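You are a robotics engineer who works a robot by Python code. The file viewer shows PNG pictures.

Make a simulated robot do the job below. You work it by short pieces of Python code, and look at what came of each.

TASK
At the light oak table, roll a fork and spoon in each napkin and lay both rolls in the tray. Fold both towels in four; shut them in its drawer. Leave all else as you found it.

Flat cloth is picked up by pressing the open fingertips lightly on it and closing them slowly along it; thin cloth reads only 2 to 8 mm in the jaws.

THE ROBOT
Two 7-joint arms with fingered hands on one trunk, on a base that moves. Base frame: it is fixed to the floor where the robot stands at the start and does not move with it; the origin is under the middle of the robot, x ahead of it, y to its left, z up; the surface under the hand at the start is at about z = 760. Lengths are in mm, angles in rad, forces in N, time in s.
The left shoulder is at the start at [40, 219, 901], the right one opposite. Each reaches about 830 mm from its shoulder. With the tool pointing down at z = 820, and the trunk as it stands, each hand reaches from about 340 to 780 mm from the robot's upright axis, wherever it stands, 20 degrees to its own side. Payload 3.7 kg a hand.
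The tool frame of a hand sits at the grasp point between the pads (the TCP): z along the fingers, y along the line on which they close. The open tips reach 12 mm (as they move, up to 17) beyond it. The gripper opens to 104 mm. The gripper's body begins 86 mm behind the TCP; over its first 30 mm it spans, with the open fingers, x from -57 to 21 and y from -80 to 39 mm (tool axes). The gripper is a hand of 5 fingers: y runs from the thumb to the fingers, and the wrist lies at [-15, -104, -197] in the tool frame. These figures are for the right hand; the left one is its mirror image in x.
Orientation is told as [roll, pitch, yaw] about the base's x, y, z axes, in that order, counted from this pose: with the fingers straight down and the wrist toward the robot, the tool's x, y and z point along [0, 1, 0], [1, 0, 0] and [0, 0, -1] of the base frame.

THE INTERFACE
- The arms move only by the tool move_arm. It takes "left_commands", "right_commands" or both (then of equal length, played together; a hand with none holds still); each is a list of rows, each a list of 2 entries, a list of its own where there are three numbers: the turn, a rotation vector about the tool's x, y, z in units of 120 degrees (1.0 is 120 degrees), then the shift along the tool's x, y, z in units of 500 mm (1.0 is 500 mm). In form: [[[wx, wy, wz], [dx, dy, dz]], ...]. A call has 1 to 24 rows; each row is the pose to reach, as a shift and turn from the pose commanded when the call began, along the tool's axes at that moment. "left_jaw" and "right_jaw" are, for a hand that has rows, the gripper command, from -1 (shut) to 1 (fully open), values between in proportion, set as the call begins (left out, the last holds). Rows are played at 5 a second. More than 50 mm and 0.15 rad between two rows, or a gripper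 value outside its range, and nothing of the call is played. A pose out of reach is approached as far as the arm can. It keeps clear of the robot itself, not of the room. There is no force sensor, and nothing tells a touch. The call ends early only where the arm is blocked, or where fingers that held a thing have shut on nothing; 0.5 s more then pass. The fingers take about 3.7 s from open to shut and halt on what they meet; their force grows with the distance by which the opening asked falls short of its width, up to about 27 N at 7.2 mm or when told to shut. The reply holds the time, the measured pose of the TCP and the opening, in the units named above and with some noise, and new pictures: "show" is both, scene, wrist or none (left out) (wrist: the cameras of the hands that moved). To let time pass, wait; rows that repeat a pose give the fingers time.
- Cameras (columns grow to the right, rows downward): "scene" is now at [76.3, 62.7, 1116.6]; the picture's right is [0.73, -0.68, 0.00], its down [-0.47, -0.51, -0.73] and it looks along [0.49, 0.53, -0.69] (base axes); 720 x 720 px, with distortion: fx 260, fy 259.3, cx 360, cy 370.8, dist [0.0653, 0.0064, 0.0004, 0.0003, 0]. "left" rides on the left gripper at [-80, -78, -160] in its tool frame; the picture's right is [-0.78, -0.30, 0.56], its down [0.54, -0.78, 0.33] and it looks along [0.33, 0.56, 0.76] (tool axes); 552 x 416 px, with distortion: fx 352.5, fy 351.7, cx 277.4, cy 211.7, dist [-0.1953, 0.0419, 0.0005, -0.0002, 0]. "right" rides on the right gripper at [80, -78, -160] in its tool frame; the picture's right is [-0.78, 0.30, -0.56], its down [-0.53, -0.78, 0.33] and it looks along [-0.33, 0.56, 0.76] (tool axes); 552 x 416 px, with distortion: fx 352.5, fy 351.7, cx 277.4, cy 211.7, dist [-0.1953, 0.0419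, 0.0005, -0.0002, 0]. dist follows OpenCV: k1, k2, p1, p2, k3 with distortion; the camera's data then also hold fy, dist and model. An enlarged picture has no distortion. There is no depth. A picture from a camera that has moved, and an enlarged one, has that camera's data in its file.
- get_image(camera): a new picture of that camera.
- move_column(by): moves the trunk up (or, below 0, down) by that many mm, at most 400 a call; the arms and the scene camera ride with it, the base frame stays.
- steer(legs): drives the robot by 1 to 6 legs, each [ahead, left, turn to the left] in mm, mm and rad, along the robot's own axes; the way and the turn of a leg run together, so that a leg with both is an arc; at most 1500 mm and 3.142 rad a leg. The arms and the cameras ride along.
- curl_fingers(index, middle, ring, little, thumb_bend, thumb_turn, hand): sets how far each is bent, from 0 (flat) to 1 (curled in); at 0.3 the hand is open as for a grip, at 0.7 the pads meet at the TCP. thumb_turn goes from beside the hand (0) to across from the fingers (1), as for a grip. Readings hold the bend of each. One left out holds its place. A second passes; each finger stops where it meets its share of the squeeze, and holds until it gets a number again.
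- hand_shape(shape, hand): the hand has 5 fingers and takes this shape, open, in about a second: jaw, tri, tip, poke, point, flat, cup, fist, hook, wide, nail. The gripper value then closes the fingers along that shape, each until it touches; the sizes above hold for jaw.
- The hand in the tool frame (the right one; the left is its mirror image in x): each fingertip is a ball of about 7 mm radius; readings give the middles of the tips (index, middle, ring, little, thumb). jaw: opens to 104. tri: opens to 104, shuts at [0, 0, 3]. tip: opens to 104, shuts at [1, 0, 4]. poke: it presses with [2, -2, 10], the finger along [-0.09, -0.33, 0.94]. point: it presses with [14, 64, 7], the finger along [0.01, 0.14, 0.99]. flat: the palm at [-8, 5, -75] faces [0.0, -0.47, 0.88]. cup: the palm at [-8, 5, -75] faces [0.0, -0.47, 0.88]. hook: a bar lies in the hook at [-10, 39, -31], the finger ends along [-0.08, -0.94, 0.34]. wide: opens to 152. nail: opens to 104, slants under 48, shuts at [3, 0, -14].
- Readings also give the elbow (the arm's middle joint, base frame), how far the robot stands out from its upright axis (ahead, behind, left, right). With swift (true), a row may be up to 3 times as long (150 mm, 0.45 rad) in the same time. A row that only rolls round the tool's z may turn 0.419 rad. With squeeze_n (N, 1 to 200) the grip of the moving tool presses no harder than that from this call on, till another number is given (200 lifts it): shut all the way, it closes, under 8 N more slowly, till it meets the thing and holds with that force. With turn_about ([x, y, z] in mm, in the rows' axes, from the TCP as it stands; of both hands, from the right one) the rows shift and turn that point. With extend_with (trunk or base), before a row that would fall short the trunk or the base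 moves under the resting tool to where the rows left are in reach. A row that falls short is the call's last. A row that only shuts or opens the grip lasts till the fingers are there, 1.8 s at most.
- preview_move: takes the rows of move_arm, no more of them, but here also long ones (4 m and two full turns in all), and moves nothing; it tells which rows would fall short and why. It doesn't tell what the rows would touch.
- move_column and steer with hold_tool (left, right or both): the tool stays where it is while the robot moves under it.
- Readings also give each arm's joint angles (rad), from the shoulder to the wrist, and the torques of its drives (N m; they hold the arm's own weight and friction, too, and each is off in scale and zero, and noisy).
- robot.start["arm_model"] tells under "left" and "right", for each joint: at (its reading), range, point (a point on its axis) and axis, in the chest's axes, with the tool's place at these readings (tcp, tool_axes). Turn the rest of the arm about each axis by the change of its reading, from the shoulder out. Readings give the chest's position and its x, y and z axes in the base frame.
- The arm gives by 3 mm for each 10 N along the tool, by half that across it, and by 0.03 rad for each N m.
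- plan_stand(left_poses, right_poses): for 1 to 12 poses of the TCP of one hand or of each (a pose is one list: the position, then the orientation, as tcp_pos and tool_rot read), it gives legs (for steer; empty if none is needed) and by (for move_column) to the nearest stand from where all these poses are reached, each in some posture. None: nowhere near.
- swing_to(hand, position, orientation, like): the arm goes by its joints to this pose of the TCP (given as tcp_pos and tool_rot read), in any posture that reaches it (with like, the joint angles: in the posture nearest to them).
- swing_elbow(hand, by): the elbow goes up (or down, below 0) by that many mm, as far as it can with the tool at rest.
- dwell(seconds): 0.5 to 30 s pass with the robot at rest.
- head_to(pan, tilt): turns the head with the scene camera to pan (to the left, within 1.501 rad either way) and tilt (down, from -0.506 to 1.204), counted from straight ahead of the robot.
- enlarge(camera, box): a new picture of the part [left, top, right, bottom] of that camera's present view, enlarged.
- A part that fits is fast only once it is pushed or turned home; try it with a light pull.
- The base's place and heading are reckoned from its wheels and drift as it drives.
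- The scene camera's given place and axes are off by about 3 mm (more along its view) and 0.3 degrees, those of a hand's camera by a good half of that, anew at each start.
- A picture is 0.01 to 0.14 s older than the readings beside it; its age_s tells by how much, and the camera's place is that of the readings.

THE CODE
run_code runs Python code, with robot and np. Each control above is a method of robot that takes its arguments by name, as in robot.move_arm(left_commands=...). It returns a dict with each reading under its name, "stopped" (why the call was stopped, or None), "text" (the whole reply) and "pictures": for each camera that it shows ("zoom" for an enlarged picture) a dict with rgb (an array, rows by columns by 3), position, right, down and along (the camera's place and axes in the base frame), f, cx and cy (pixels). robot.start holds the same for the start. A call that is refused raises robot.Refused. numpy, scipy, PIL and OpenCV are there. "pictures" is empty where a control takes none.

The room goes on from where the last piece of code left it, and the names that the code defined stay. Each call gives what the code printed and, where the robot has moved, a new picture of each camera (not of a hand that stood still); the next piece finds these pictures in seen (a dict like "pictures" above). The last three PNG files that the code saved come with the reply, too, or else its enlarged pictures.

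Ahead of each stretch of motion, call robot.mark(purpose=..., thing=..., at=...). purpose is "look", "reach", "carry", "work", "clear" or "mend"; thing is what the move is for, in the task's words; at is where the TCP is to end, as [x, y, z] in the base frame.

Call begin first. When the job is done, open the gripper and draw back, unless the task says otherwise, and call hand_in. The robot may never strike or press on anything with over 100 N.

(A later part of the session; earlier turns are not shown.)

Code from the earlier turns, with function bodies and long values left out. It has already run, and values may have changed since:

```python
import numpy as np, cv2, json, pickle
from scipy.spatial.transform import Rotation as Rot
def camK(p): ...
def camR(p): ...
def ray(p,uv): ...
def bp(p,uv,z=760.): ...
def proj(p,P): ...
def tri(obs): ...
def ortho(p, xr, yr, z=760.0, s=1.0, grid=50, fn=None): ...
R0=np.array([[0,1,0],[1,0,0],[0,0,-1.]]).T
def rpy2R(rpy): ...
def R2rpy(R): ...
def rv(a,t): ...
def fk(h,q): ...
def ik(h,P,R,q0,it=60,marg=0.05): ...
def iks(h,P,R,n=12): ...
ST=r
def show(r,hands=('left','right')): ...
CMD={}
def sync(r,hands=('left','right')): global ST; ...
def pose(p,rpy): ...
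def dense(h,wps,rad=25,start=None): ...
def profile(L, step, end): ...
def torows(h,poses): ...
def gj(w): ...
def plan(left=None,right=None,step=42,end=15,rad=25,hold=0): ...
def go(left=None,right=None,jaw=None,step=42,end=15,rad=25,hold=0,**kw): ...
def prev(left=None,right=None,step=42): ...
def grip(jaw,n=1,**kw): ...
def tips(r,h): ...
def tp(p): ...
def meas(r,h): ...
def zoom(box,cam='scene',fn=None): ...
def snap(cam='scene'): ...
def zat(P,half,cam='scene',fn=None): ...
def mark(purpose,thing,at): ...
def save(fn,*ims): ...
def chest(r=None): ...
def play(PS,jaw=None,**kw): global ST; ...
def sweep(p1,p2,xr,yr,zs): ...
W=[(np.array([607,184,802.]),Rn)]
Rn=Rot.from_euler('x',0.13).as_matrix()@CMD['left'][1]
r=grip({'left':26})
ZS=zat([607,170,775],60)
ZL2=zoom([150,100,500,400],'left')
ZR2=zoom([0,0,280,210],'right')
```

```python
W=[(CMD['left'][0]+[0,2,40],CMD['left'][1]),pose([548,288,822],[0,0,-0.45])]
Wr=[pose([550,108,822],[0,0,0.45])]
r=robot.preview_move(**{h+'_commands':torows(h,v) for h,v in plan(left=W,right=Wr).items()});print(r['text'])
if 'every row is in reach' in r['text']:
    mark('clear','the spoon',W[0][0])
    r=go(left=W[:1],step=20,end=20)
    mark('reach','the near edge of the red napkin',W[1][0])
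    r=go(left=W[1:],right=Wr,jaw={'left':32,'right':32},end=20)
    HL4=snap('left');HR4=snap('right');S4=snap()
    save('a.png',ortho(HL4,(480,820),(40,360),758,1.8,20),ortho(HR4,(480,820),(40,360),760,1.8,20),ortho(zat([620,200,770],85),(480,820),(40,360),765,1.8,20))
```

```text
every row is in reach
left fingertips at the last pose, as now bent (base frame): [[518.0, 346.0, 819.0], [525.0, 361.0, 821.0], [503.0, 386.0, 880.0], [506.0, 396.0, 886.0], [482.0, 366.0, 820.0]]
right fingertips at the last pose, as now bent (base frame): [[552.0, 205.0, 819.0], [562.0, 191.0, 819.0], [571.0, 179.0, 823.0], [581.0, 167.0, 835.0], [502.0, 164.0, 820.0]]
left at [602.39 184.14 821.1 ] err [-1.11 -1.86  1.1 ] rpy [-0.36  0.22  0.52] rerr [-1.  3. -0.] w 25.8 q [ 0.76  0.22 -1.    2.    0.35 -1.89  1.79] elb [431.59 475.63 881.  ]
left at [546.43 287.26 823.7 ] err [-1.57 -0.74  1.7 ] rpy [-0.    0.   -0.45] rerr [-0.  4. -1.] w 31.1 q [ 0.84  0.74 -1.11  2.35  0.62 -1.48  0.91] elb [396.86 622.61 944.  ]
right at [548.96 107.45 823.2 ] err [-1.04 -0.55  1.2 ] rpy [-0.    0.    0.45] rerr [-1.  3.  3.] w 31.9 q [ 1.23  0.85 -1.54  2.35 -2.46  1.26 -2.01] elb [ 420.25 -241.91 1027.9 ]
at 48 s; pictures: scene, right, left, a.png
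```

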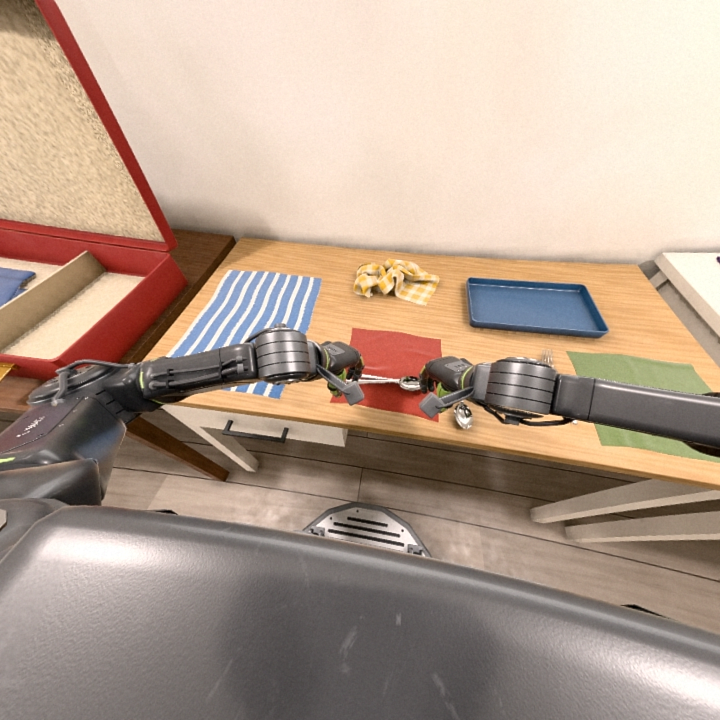

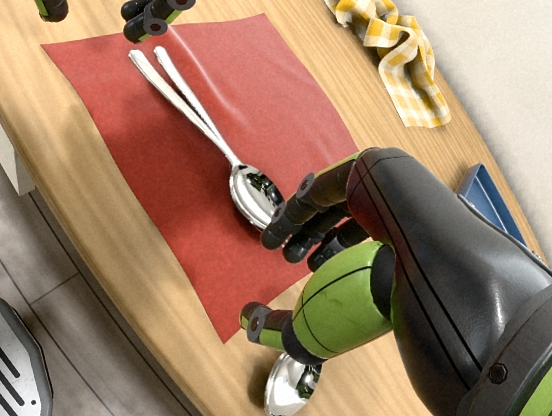

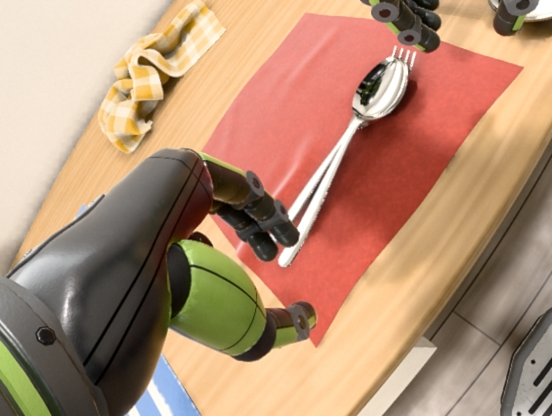

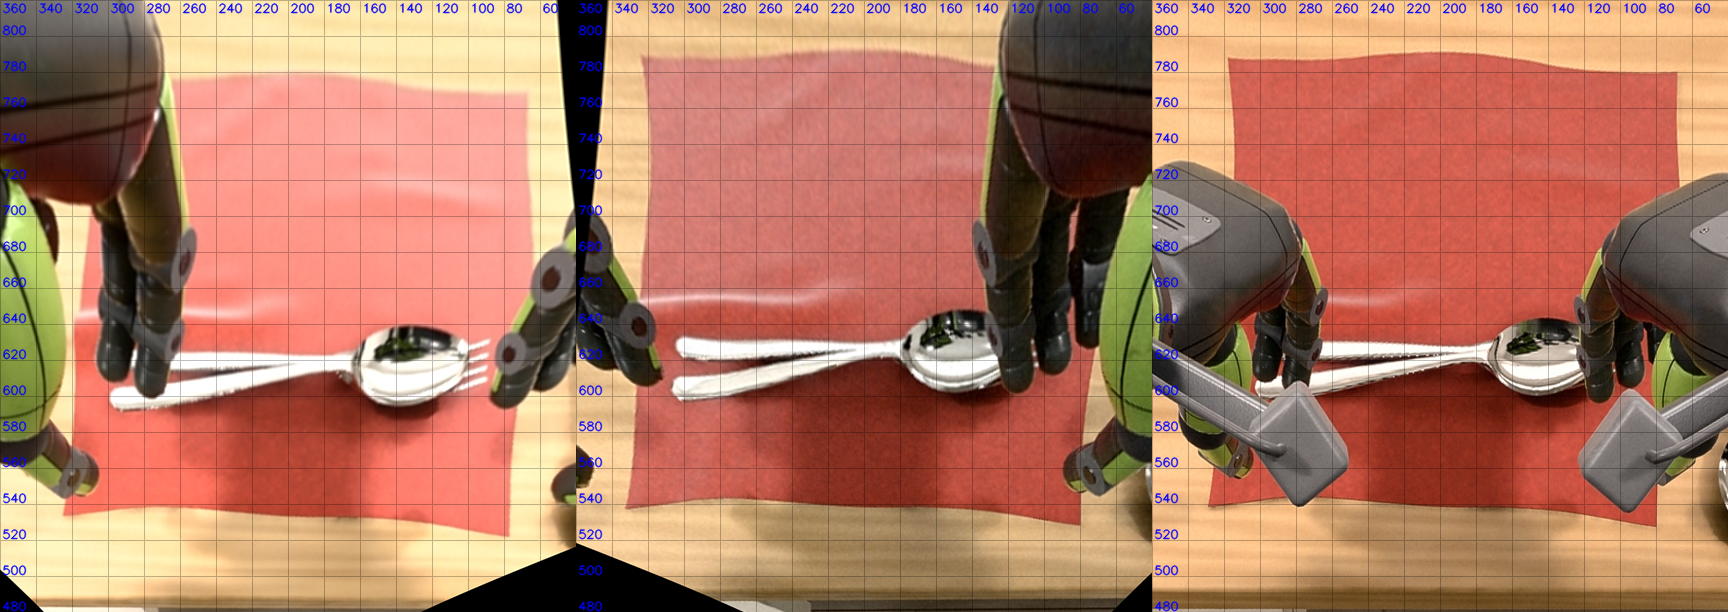

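```python
def yv(yaw): return np.array([np.cos(yaw),np.sin(yaw),0])
PL=np.array([541,298,0.])+23*yv(-0.45); PR=np.array([533,95,0.])+23*yv(0.45)
print(PL,PR)
mark('reach','the near edge of the red napkin',[PL[0],PL[1],767])
r=go(left=[pose([PL[0],PL[1],790],[0,-0.04,-0.45]),pose([PL[0],PL[1],767],[0,-0.04,-0.45])],right=[pose([PR[0],PR[1],795],[0,-0.04,0.45]),pose([PR[0],PR[1],772],[0,-0.04,0.45])],step=20,end=4,rad=10)
print(r['left_joint torques'],r['right_joint torques']);print(tips(r,'left'),tips(r,'right'))
save('a.png',zoom([0,0,552,416],'left'),zoom([0,0,552,416],'right'))
```

```text
[561.71 288.     0.  ] [553.71 105.     0.  ]
left at [560.8  287.46 770.7 ] err [-0.91 -0.54  3.7 ] rpy [ 0.   -0.04 -0.45] rerr [ 4.  0. -1.] w 31.9 q [ 0.74  0.75 -1.19  2.25  0.45 -1.3   0.89] elb [377.23 626.59 926.  ]
right at [552.24 104.87 774.4 ] err [-1.47 -0.14  2.4 ] rpy [ 0.   -0.04  0.45] rerr [ 1.  2. -4.] w 32.2 q [ 1.1   0.87 -1.59  2.29 -2.67  1.16 -1.97] elb [ 405.83 -243.92 1001.  ]
[5.88, 3.89, 3.23, 4.16, -0.18, 0.02, 0.09] [9.4, 2.48, 4.58, 2.21, -0.47, -0.13, -0.07]
[[577.79 270.13 767.24]
 [584.93 284.78 768.99]
 [563.74 314.63 825.77]
 [568.39 324.57 832.2 ]
 [539.74 298.78 767.39]] [[570.53 119.61 770.7 ]
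 [578.25 104.12 771.18]
 [585.95  90.84 775.7 ]
 [593.73  77.9  787.53]
 [530.87  94.43 770.77]]
at 49 s; pictures: scene, right, left, a.png
```

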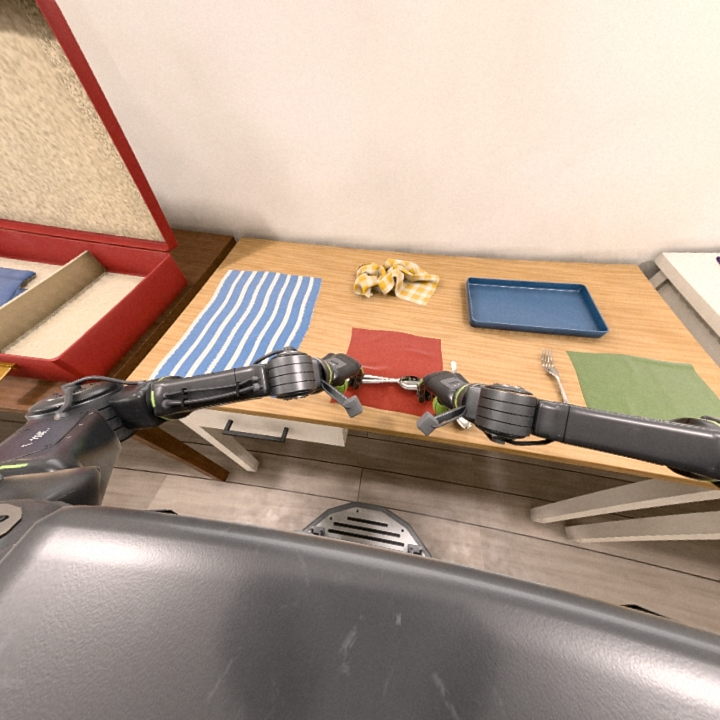

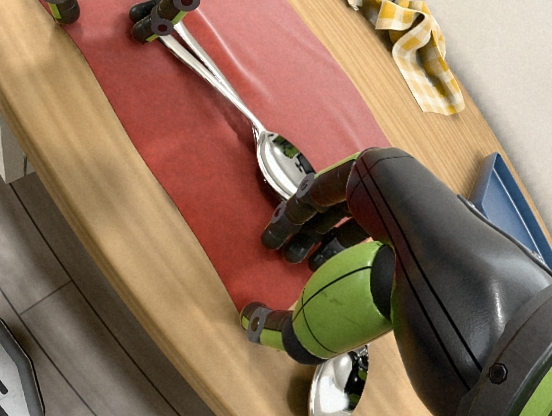

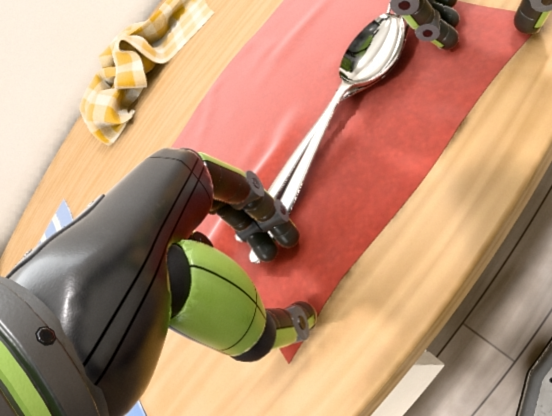

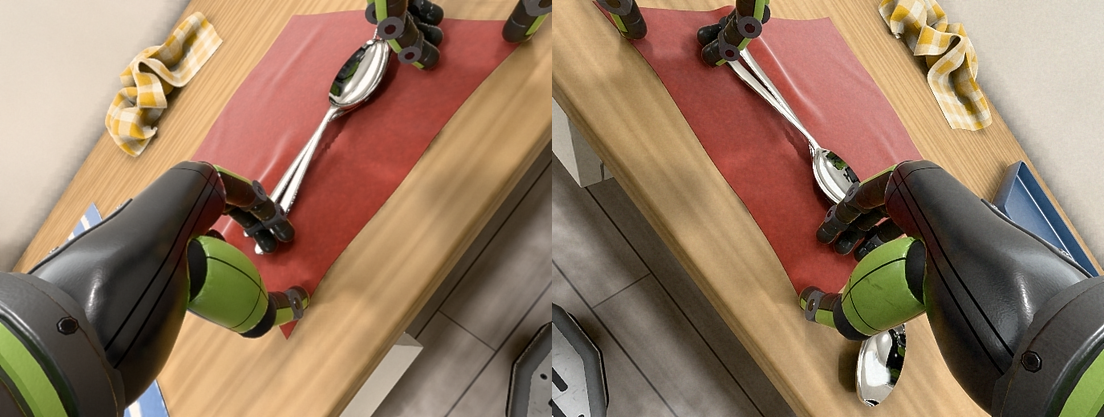

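```python
def line(h,d,n,hold=0):
    p,R=CMD[h];return [(p+np.array(d,float)*(i+1)/n,R) for i in range(n)]+[(p+np.array(d,float),R)]*hold
mark('work','the near edge of the red napkin, pinch',[PL[0]+10,PL[1]-5,767])
r=play({'left':line('left',11*yv(-0.45),6,3),'right':line('right',12*yv(0.45)+[0,0,-1],6,3)},jaw={'left':0,'right':0},squeeze_n=25)
print(r['left_fingertips'],r['right_fingertips'])
save('a.png',zoom([180,150,420,390],'left'),zoom([130,150,370,390],'right'))
save('b.png',zoom([340,0,552,160],'left'),zoom([0,0,212,160],'right'))
```

```text
left at [570.28 282.38 769.4 ] err [-1.33 -0.83  2.4 ] rpy [ 0.   -0.04 -0.45] rerr [ 3. -1. -1.] w 0.0 q [ 0.75  0.73 -1.18  2.21  0.46 -1.29  0.88] elb [382.32 619.71 923.9 ]
right at [563.23 110.49 774.4 ] err [-1.29  0.26  3.4 ] rpy [ 0.   -0.04  0.45] rerr [ 1.  3. -2.] w 0.0 q [ 1.11  0.84 -1.59  2.25 -2.65  1.15 -1.99] elb [ 412.85 -237.84  999.9 ]
[[-11.2, -1.2, 3.3], [9.5, -0.6, 3.0], [24.9, -6.9, -58.2], [36.6, -7.2, -64.4], [-0.4, -1.7, 1.8]] [[6.0, 1.6, 3.8], [-11.8, -0.2, 3.5], [-26.8, 0.0, 0.9], [-41.7, 1.5, -12.2], [0.0, -8.0, 4.6]]
at 52 s; pictures: scene, right, left, a.png, b.png
```

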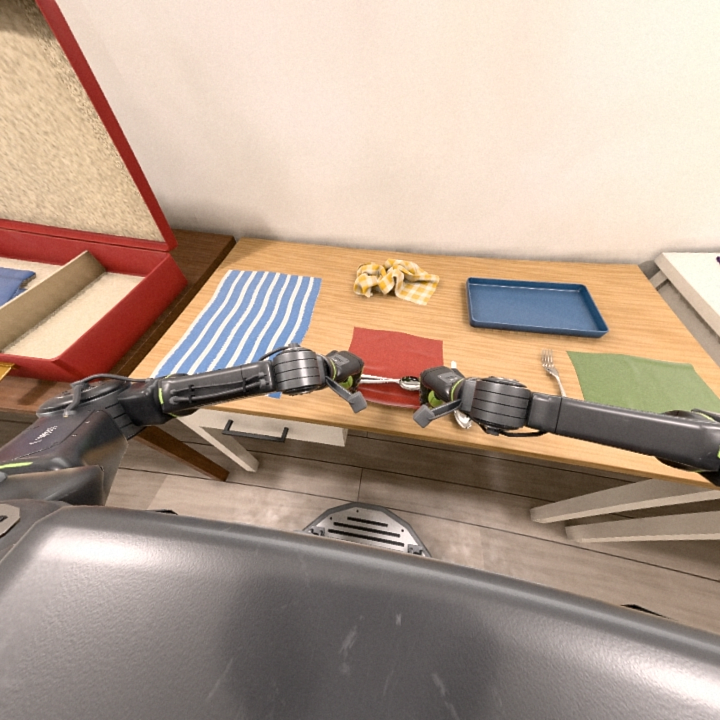

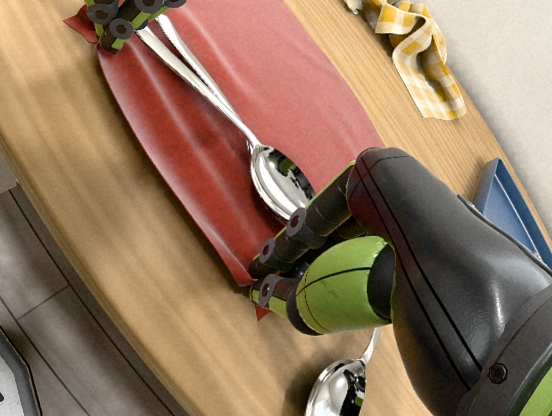

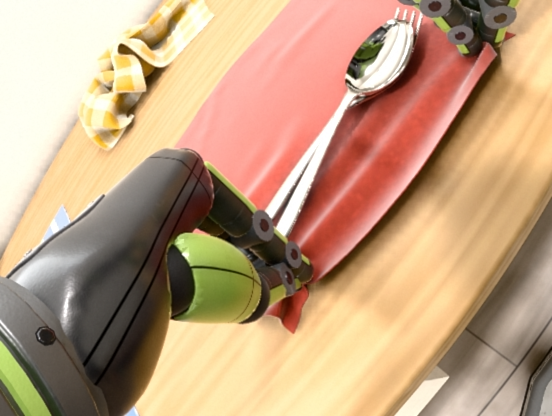

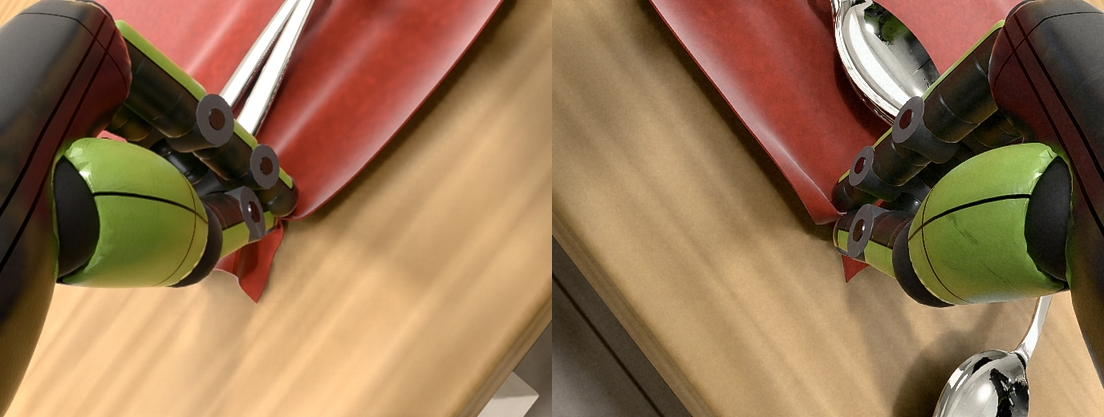

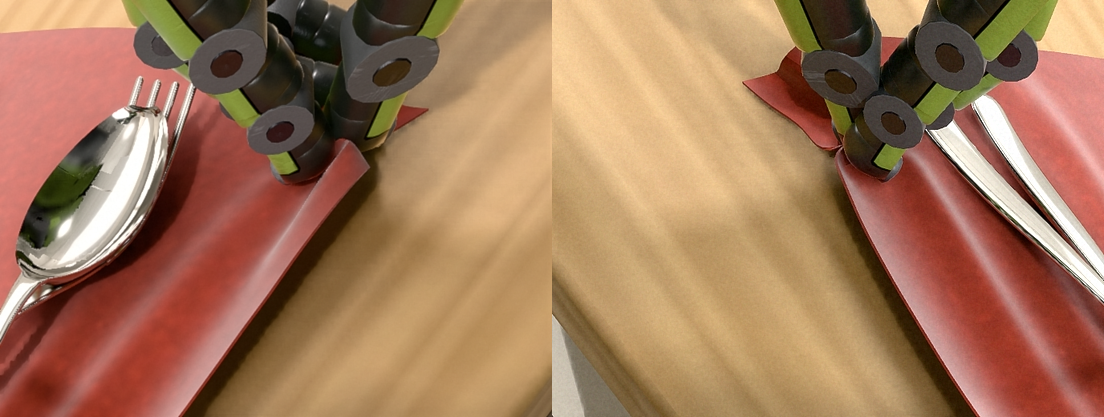

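```python
mark('work','the red napkin, roll its near edge over the fork and spoon',[640,284,778])
r=go(left=[pose([578,284,792],[0,0.03,-0.45]),pose([598,285,808],[0,0.18,-0.45])],right=[pose([570,110,800],[0,0.03,0.45]),pose([593,109,821],[0,0.18,0.45])],step=12,end=10,rad=15)
save('a.png',zoom([150,0,552,300],'left'),zoom([0,0,402,300],'right'),zat([620,200,770],70))
```

```text
left at [596.76 283.9  810.  ] err [-1.24 -1.1   2.  ] rpy [-0.    0.19 -0.45] rerr [ 0.  5. -2.] w 0.0 q [ 0.96  0.61 -1.11  2.03  0.83 -1.51  0.76] elb [432.72 590.39 954.  ]
right at [592.04 107.84 821.5 ] err [-0.96 -1.16  0.5 ] rpy [0.   0.18 0.45] rerr [-1.  2. -0.] w 0.0 q [ 1.35  0.74 -1.54  2.08 -2.15  1.26 -2.19] elb [ 450.23 -214.83 1046.  ]
at 54 s; pictures: scene, right, left, a.png
```

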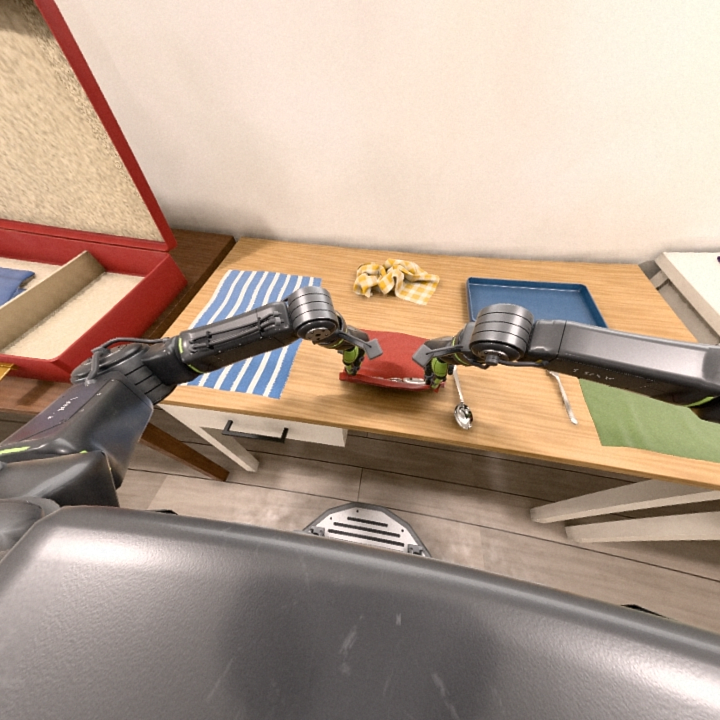

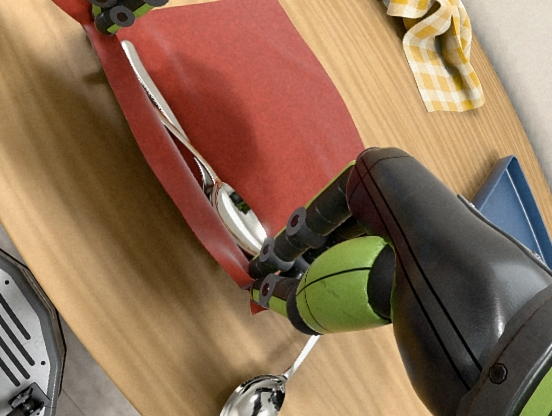

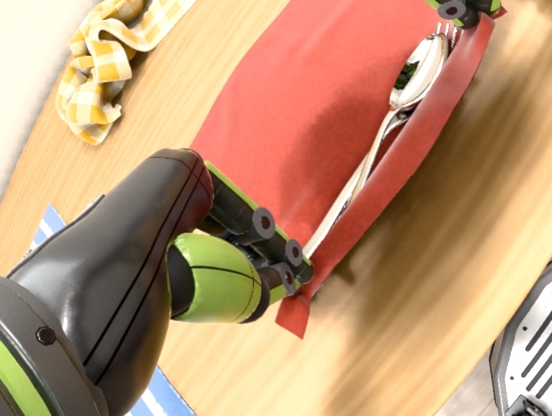

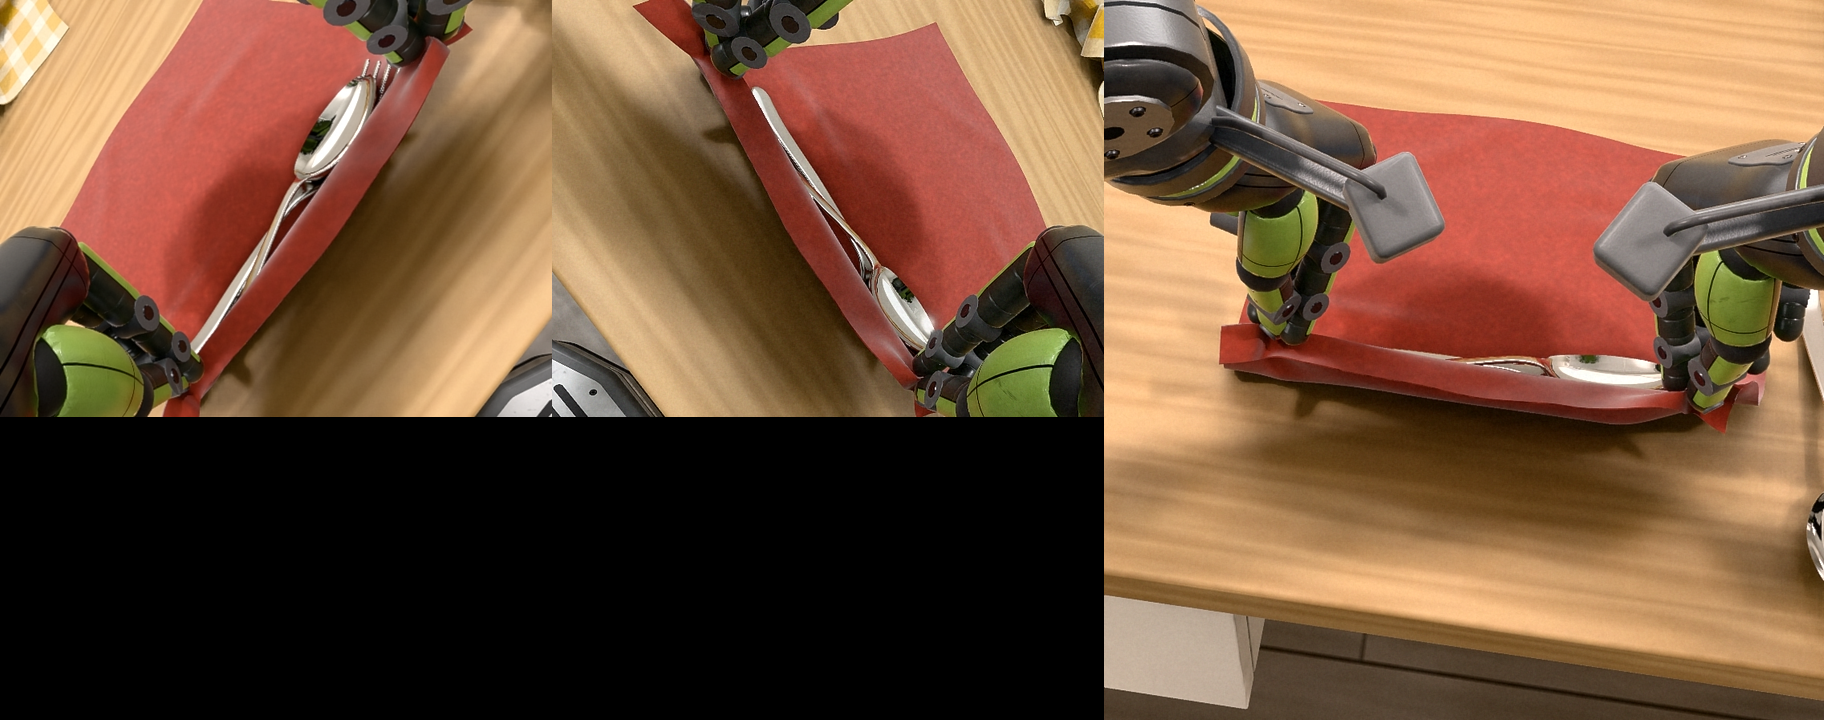

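```python
def pb(p,yaw,pitch=0,roll=0): return (np.array(p,float),Rot.from_euler('x',roll).as_matrix()@Rot.from_euler('y',pitch).as_matrix()@Rot.from_euler('z',yaw).as_matrix()@R0)
def chk(PS):
    n=len(next(iter(PS.values())));idx=np.unique(np.linspace(0,n-1,min(n,24)).round().astype(int))
    r=robot.preview_move(**{h+'_commands':torows(h,[PS[h][i] for i in idx]) for h in PS})
    ok='every row is in reach' in r['text']
    if not ok: print(r['text'])
    return ok
PS=plan(left=[pb([625,286,804],-0.45,0.5),pb([646,286,784],-0.45,0.8)],right=[pb([624,108,817],0.45,0.5),pb([649,108,797],0.45,0.8)],step=24,end=12,rad=15)
if chk(PS):
    r=play(PS)
    save('a.png',zoom([150,0,552,300],'left'),zoom([0,0,402,300],'right'),zat([620,200,770],70))
```

```text
left at [644.31 285.28 785.4 ] err [-1.69 -0.72  1.4 ] rpy [-0.42  0.7  -0.61] rerr [ 1.  1. -3.] w 0.0 q [ 1.08  0.33 -1.04  1.16  1.34 -1.67  0.35] elb [481.99 510.74 966.9 ]
right at [648.36 107.58 797.6 ] err [-0.64 -0.42  0.6 ] rpy [0.43 0.7  0.61] rerr [ 6.  2. -0.] w 0.0 q [ 1.31  0.44 -1.45  1.17 -1.45  1.46 -2.79] elb [ 495.27 -132.41 1028.9 ]
at 56 s; pictures: scene, right, left, a.png
```

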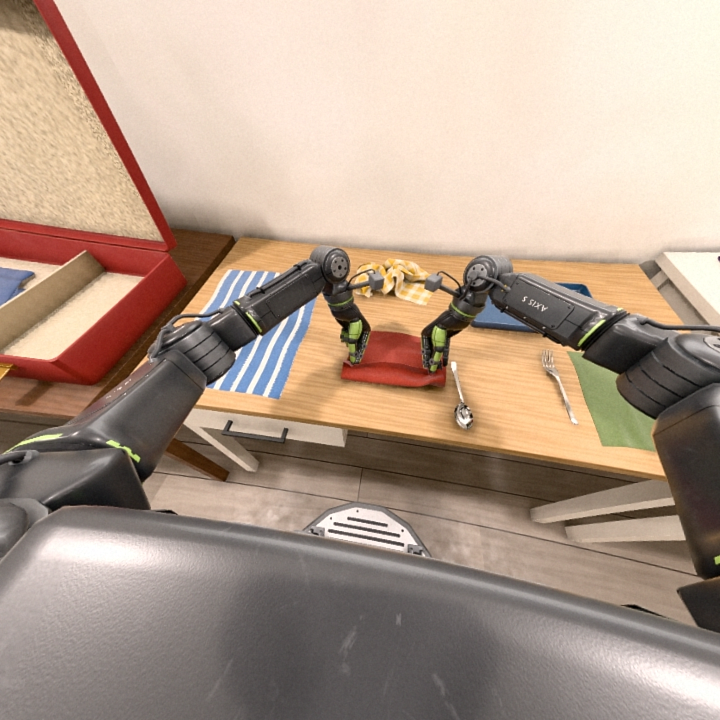

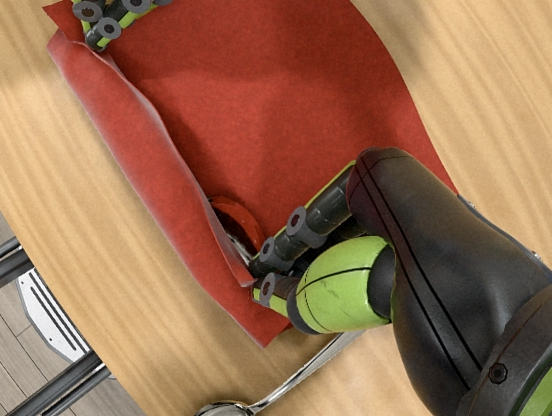

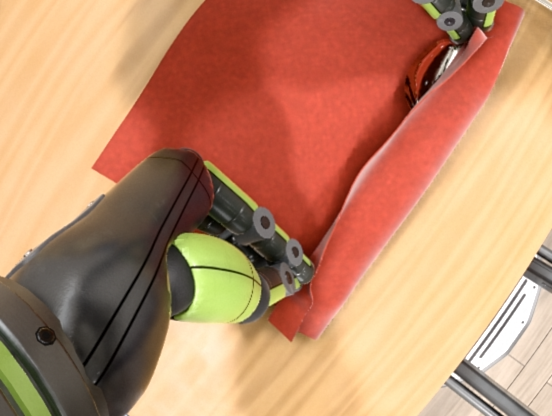

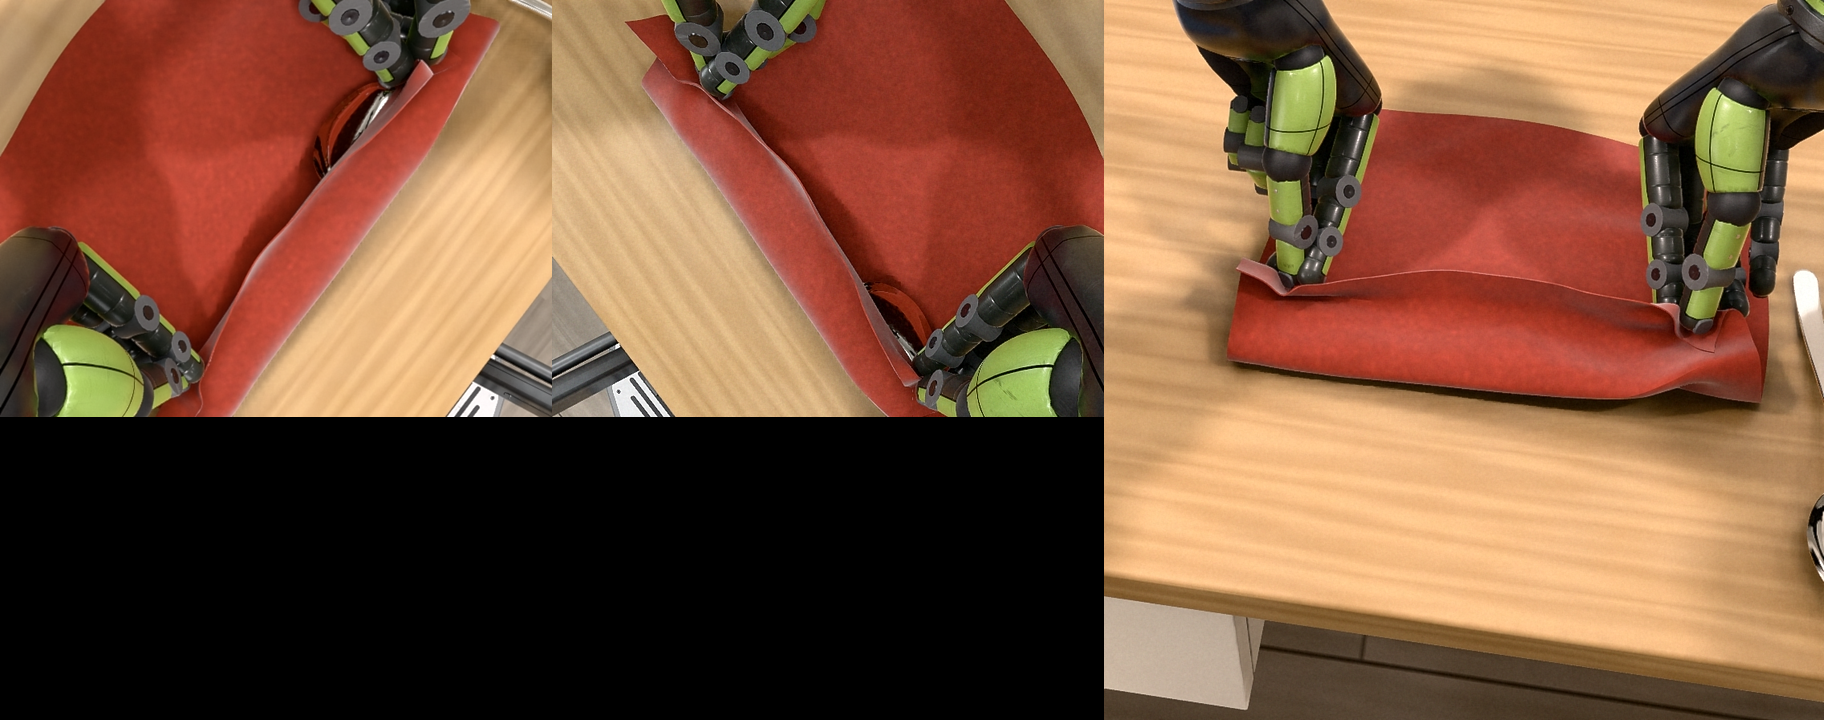

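```python
r=go(left=[pb([657,286,778],-0.45,0.8)],right=[pb([662,108,787],0.45,0.8)],step=8,end=5)
mark('clear','the near edge of the red napkin',[700,286,820])
r=play({'left':line('left',[3,0,6],3,1),'right':line('right',[3,0,5],3,1)},jaw={'left':22,'right':22})
r=go(left=[pb([685,288,795],-0.45,0.7),pb([740,288,825],-0.45,0.1)],right=[pb([690,106,802],0.45,0.7),pb([740,104,828],0.45,0.1)],jaw={'left':32,'right':32},step=30,end=20,rad=15)
S5=zat([660,200,770],80)
save('a.png',S5,ortho(S5,(540,840),(40,360),765,2.2,20))
```

```text
left at [656.25 284.71 779.3 ] err [-0.75 -1.29  1.3 ] rpy [-0.42  0.7  -0.61] rerr [ 2. -2. -2.] w 0.0 q [ 1.1   0.3  -1.04  1.07  1.33 -1.65  0.3 ] elb [486.56 500.2  969.9 ]
right at [661.73 107.92 787.7 ] err [-0.27 -0.08  0.7 ] rpy [0.42 0.7  0.6 ] rerr [-2. -0.  0.] w 0.0 q [ 1.31  0.39 -1.46  1.07 -1.46  1.46 -2.84] elb [ 500.49 -116.88 1025.8 ]
left at [658.97 284.63 784.7 ] err [-1.03 -1.37  0.7 ] rpy [-0.42  0.7  -0.61] rerr [ 2. -2. -2.] w 22.4 q [ 1.11  0.3  -1.04  1.06  1.33 -1.66  0.3 ] elb [487.37 498.77 973.  ]
right at [664.41 107.54 793.4 ] err [-0.59 -0.46  1.4 ] rpy [0.42 0.7  0.6 ] rerr [-3. -1. -1.] w 23.5 q [ 1.32  0.39 -1.46  1.06 -1.45  1.47 -2.85] elb [ 501.8  -116.16 1029.  ]
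left at [739.01 287.19 826.5 ] err [-0.99 -0.81  1.5 ] rpy [-0.05  0.09 -0.46] rerr [-3.  0. -4.] w 31.6 q [ 1.1   0.48 -1.07  1.51  0.94 -1.26  0.44] elb [468.79 554.   978.  ]
right at [739.44 103.93 829.5 ] err [-0.56 -0.07  1.5 ] rpy [0.04 0.09 0.45] rerr [ 1. -1.  2.] w 32.2 q [ 1.38  0.6  -1.49  1.53 -1.98  1.03 -2.58] elb [ 477.83 -177.31 1050.  ]
at 61 s; pictures: scene, right, left, a.png
```

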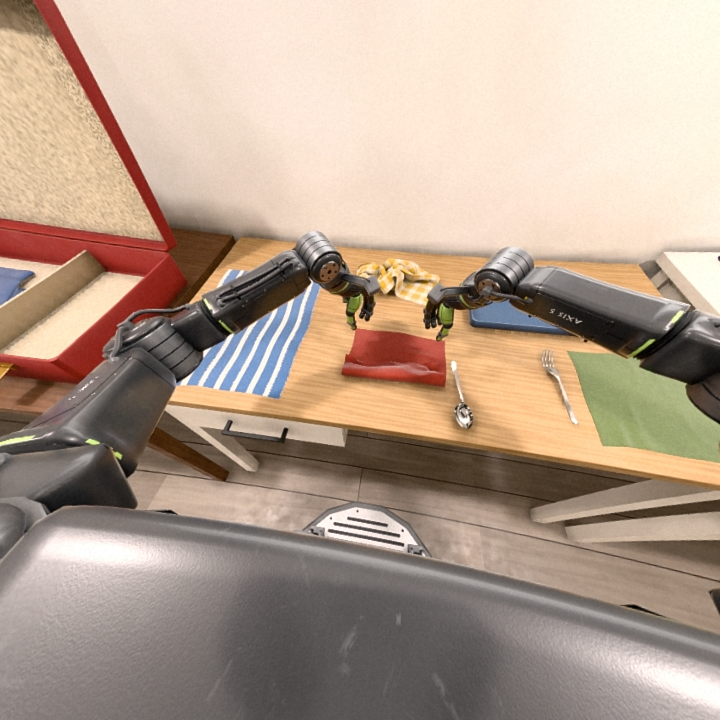

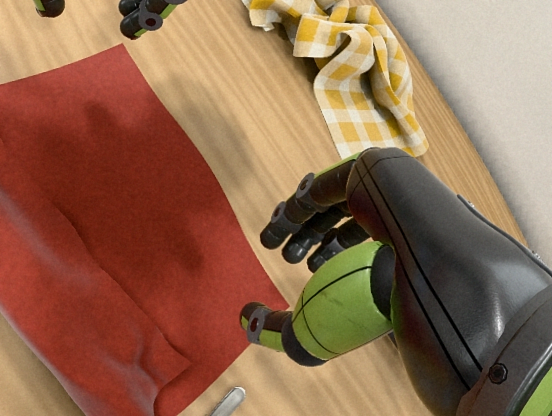

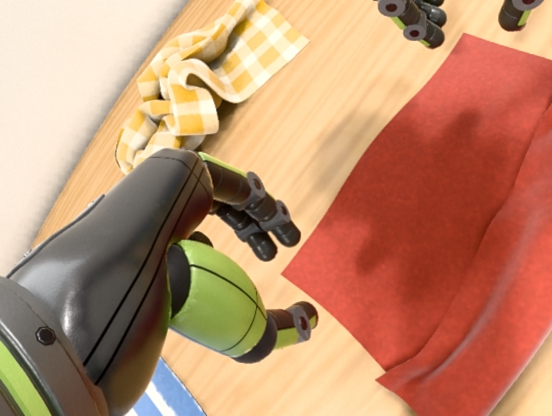

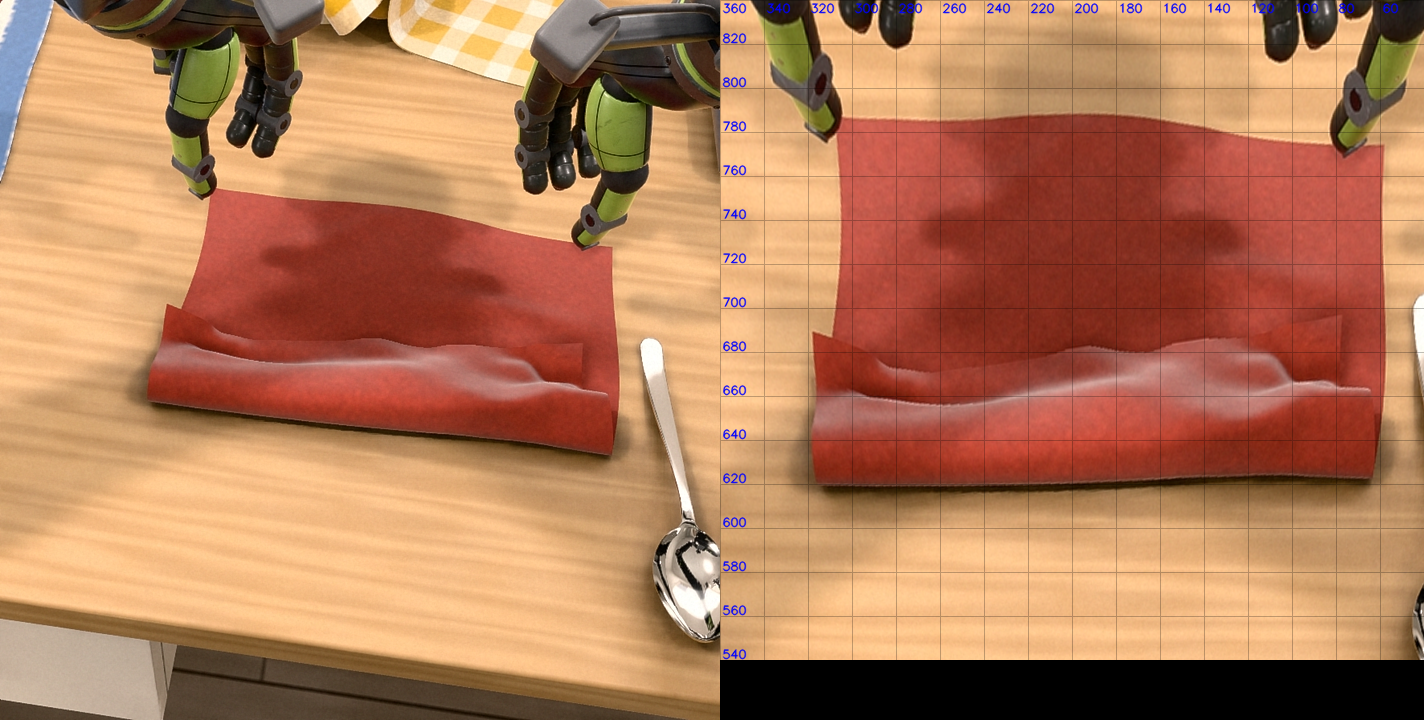

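```python
HL5=snap('left');HR5=snap('right')
save('a.png',ortho(HL5,(580,840),(30,350),758.5,2.2,20),ortho(HR5,(580,840),(30,350),762,2.2,20))
print(bp(HL5,[(281,274),(464,33)],758.5),bp(HR5,[(122,43)],762))
```

```text
[[778.17 302.68 758.5 ]
 [764.71  59.7  758.5 ]] [[784.08 311.47 762.  ]]
at 61 s; pictures: a.png
```

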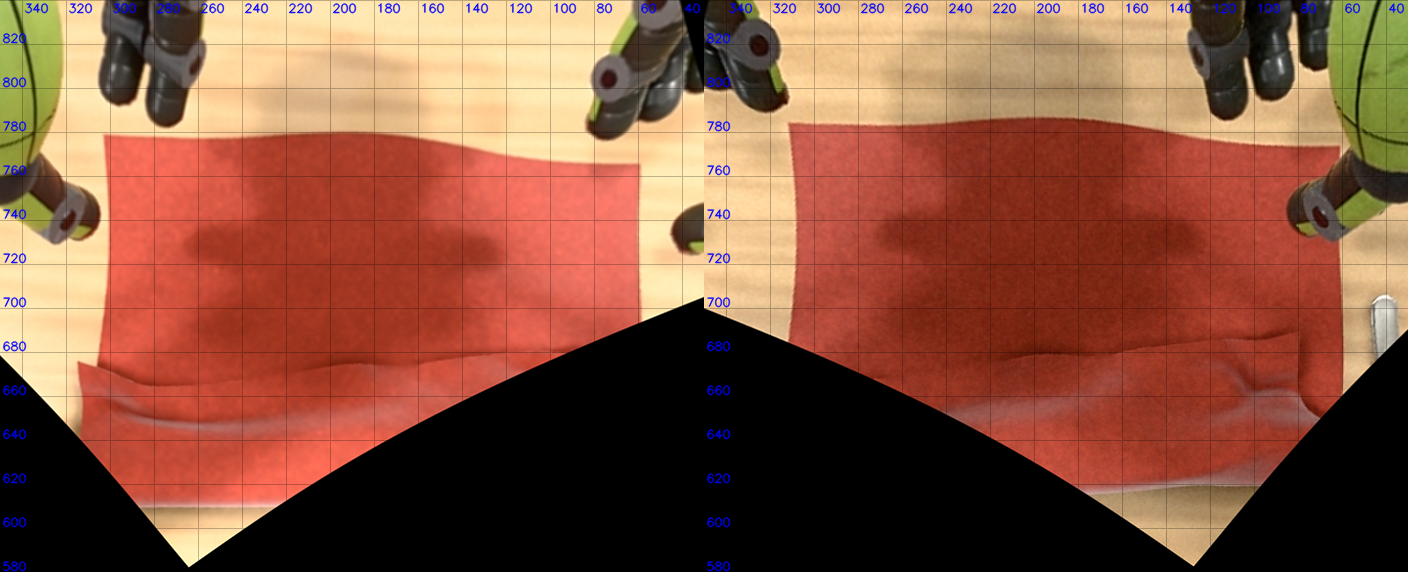

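```python
PL=np.array([773,263,0.])-23*yv(-0.45); PR=np.array([769,99,0.])-23*yv(0.45)
mark('reach','the far edge of the red napkin',[PL[0],PL[1],767])
r=go(left=[pose([PL[0],PL[1],790],[0,-0.02,-0.45]),pose([PL[0],PL[1],766.5],[0,-0.02,-0.45])],right=[pose([PR[0],PR[1],795],[0,-0.02,0.45]),pose([PR[0],PR[1],771],[0,-0.02,0.45])],step=20,end=4,rad=10)
print(tips(r,'left')[[0,1,4]],tips(r,'right')[[0,1,4]])
eL=meas(r,'left')[0][2]-CMD['left'][0][2];eR=meas(r,'right')[0][2]-CMD['right'][0][2]
save('a.png',zoom([180,150,420,390],'left'),zoom([130,150,370,390],'right'))
```

```text
left at [750.94 272.28 768.5 ] err [-1.35 -0.73  2.  ] rpy [-0.   -0.02 -0.45] rerr [-0.  4. -4.] w 31.9 q [ 0.98  0.45 -1.11  1.47  0.74 -1.07  0.47] elb [456.45 544.53 944.9 ]
right at [747.88  88.61 774.1 ] err [-0.41 -0.39  3.1 ] rpy [ 0.   -0.02  0.45] rerr [1. 2. 1.] w 32.8 q [ 1.26  0.64 -1.52  1.54 -2.19  0.84 -2.51] elb [ 463.23 -188.48 1019.  ]
[[767.67 253.98 765.31]
 [776.14 271.1  765.17]
 [729.9  284.21 764.89]] [[765.13 104.08 770.44]
 [773.67  89.21 770.52]
 [726.52  78.04 770.25]]
at 62 s; pictures: scene, right, left, a.png
```

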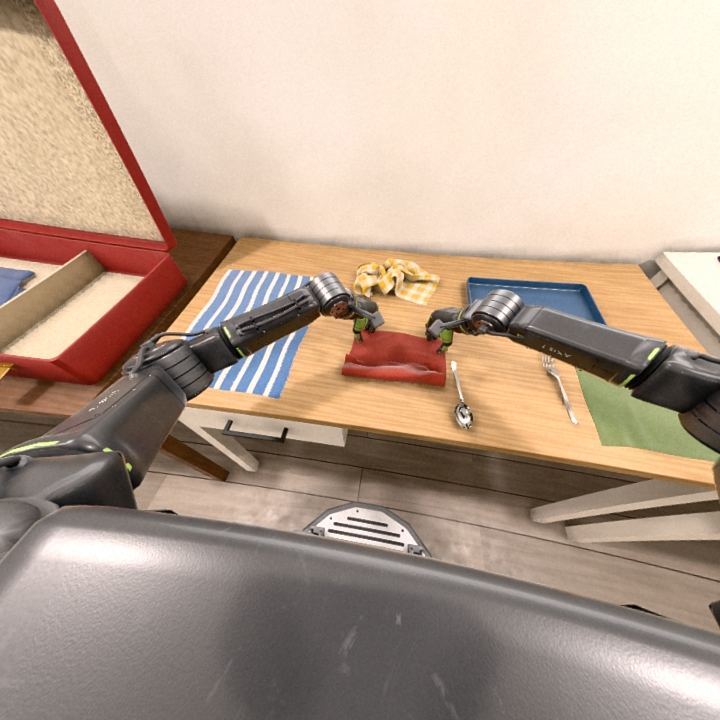

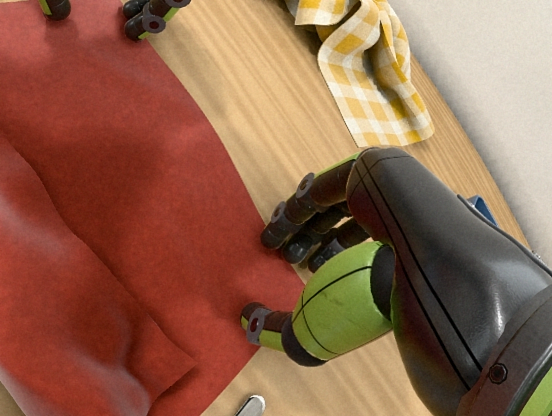

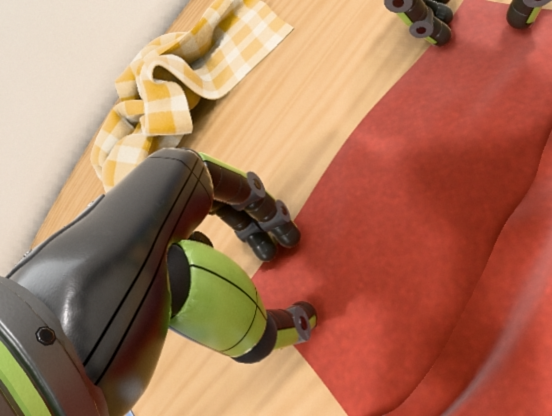

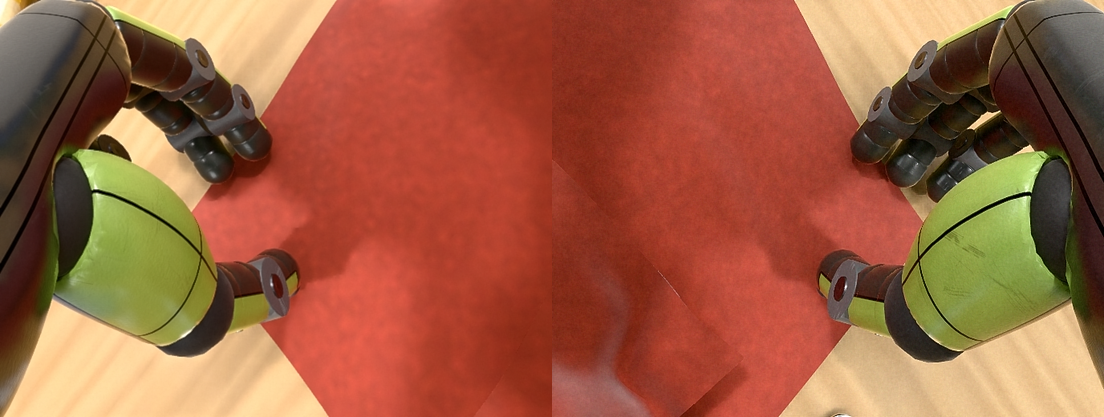

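```python
mark('work','the far edge of the red napkin, pinch',[PL[0]-10,PL[1]+5,766])
r=play({'left':line('left',-12*yv(-0.45)+[0,0,-1.5],5,3),'right':line('right',-12*yv(0.45)+[0,0,-0.5],5,3)},jaw={'left':0,'right':0},squeeze_n=25)
print(r['left_fingertips'],r['right_fingertips'])
save('a.png',zoom([180,150,420,390],'left'),zoom([130,150,370,390],'right'))
mark('work','the red napkin, roll its far part over the bundle',[582,277,776])
r=go(left=[pb([735,275,795],-0.45,-0.05),pb([712,275,828],-0.45,-0.12)],right=[pb([733,87,799],0.45,-0.05),pb([712,89,832],0.45,-0.12)],step=20,end=15,rad=15)
save('b.png',zoom([150,0,552,416],'left'),zoom([0,0,402,416],'right'),zat([660,200,790],70))
```

```text
left at [740.54 276.57 769.4 ] err [-0.95 -1.65  4.4 ] rpy [-0.   -0.02 -0.45] rerr [-2. -0. -4.] w 0.0 q [ 0.97  0.48 -1.11  1.52  0.74 -1.08  0.49] elb [450.66 553.63 943.1 ]
right at [737.03  83.97 774.5 ] err [-0.46  0.2   4.  ] rpy [ 0.   -0.02  0.45] rerr [3. 3. 1.] w 0.0 q [ 1.25  0.67 -1.52  1.58 -2.21  0.85 -2.49] elb [ 457.04 -196.6  1018.8 ]
[[-8.8, 0.7, 4.0], [8.5, 2.7, 5.3], [25.2, -6.2, -54.9], [37.1, -8.5, -62.1], [0.2, -7.5, 5.2]] [[7.8, 2.7, 3.9], [-10.7, 2.9, 3.8], [-27.3, -0.8, 0.1], [-43.5, 1.5, -12.1], [0.5, -7.8, 3.3]]
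left at [711.45 274.41 829.4 ] err [-0.55 -0.59  1.4 ] rpy [ 0.05 -0.11 -0.45] rerr [-3.  1.  5.] w 0.0 q [ 0.99  0.56 -1.09  1.81  0.64 -1.21  0.64] elb [444.7  576.49 957.  ]
right at [711.59  88.37 833.2 ] err [-0.41 -0.63  1.2 ] rpy [-0.05 -0.1   0.45] rerr [2. 4. 1.] w 0.0 q [ 1.3   0.76 -1.49  1.84 -2.34  0.97 -2.34] elb [ 444.76 -219.21 1038.1 ]
at 66 s; pictures: scene, right, left, a.png, b.png
```

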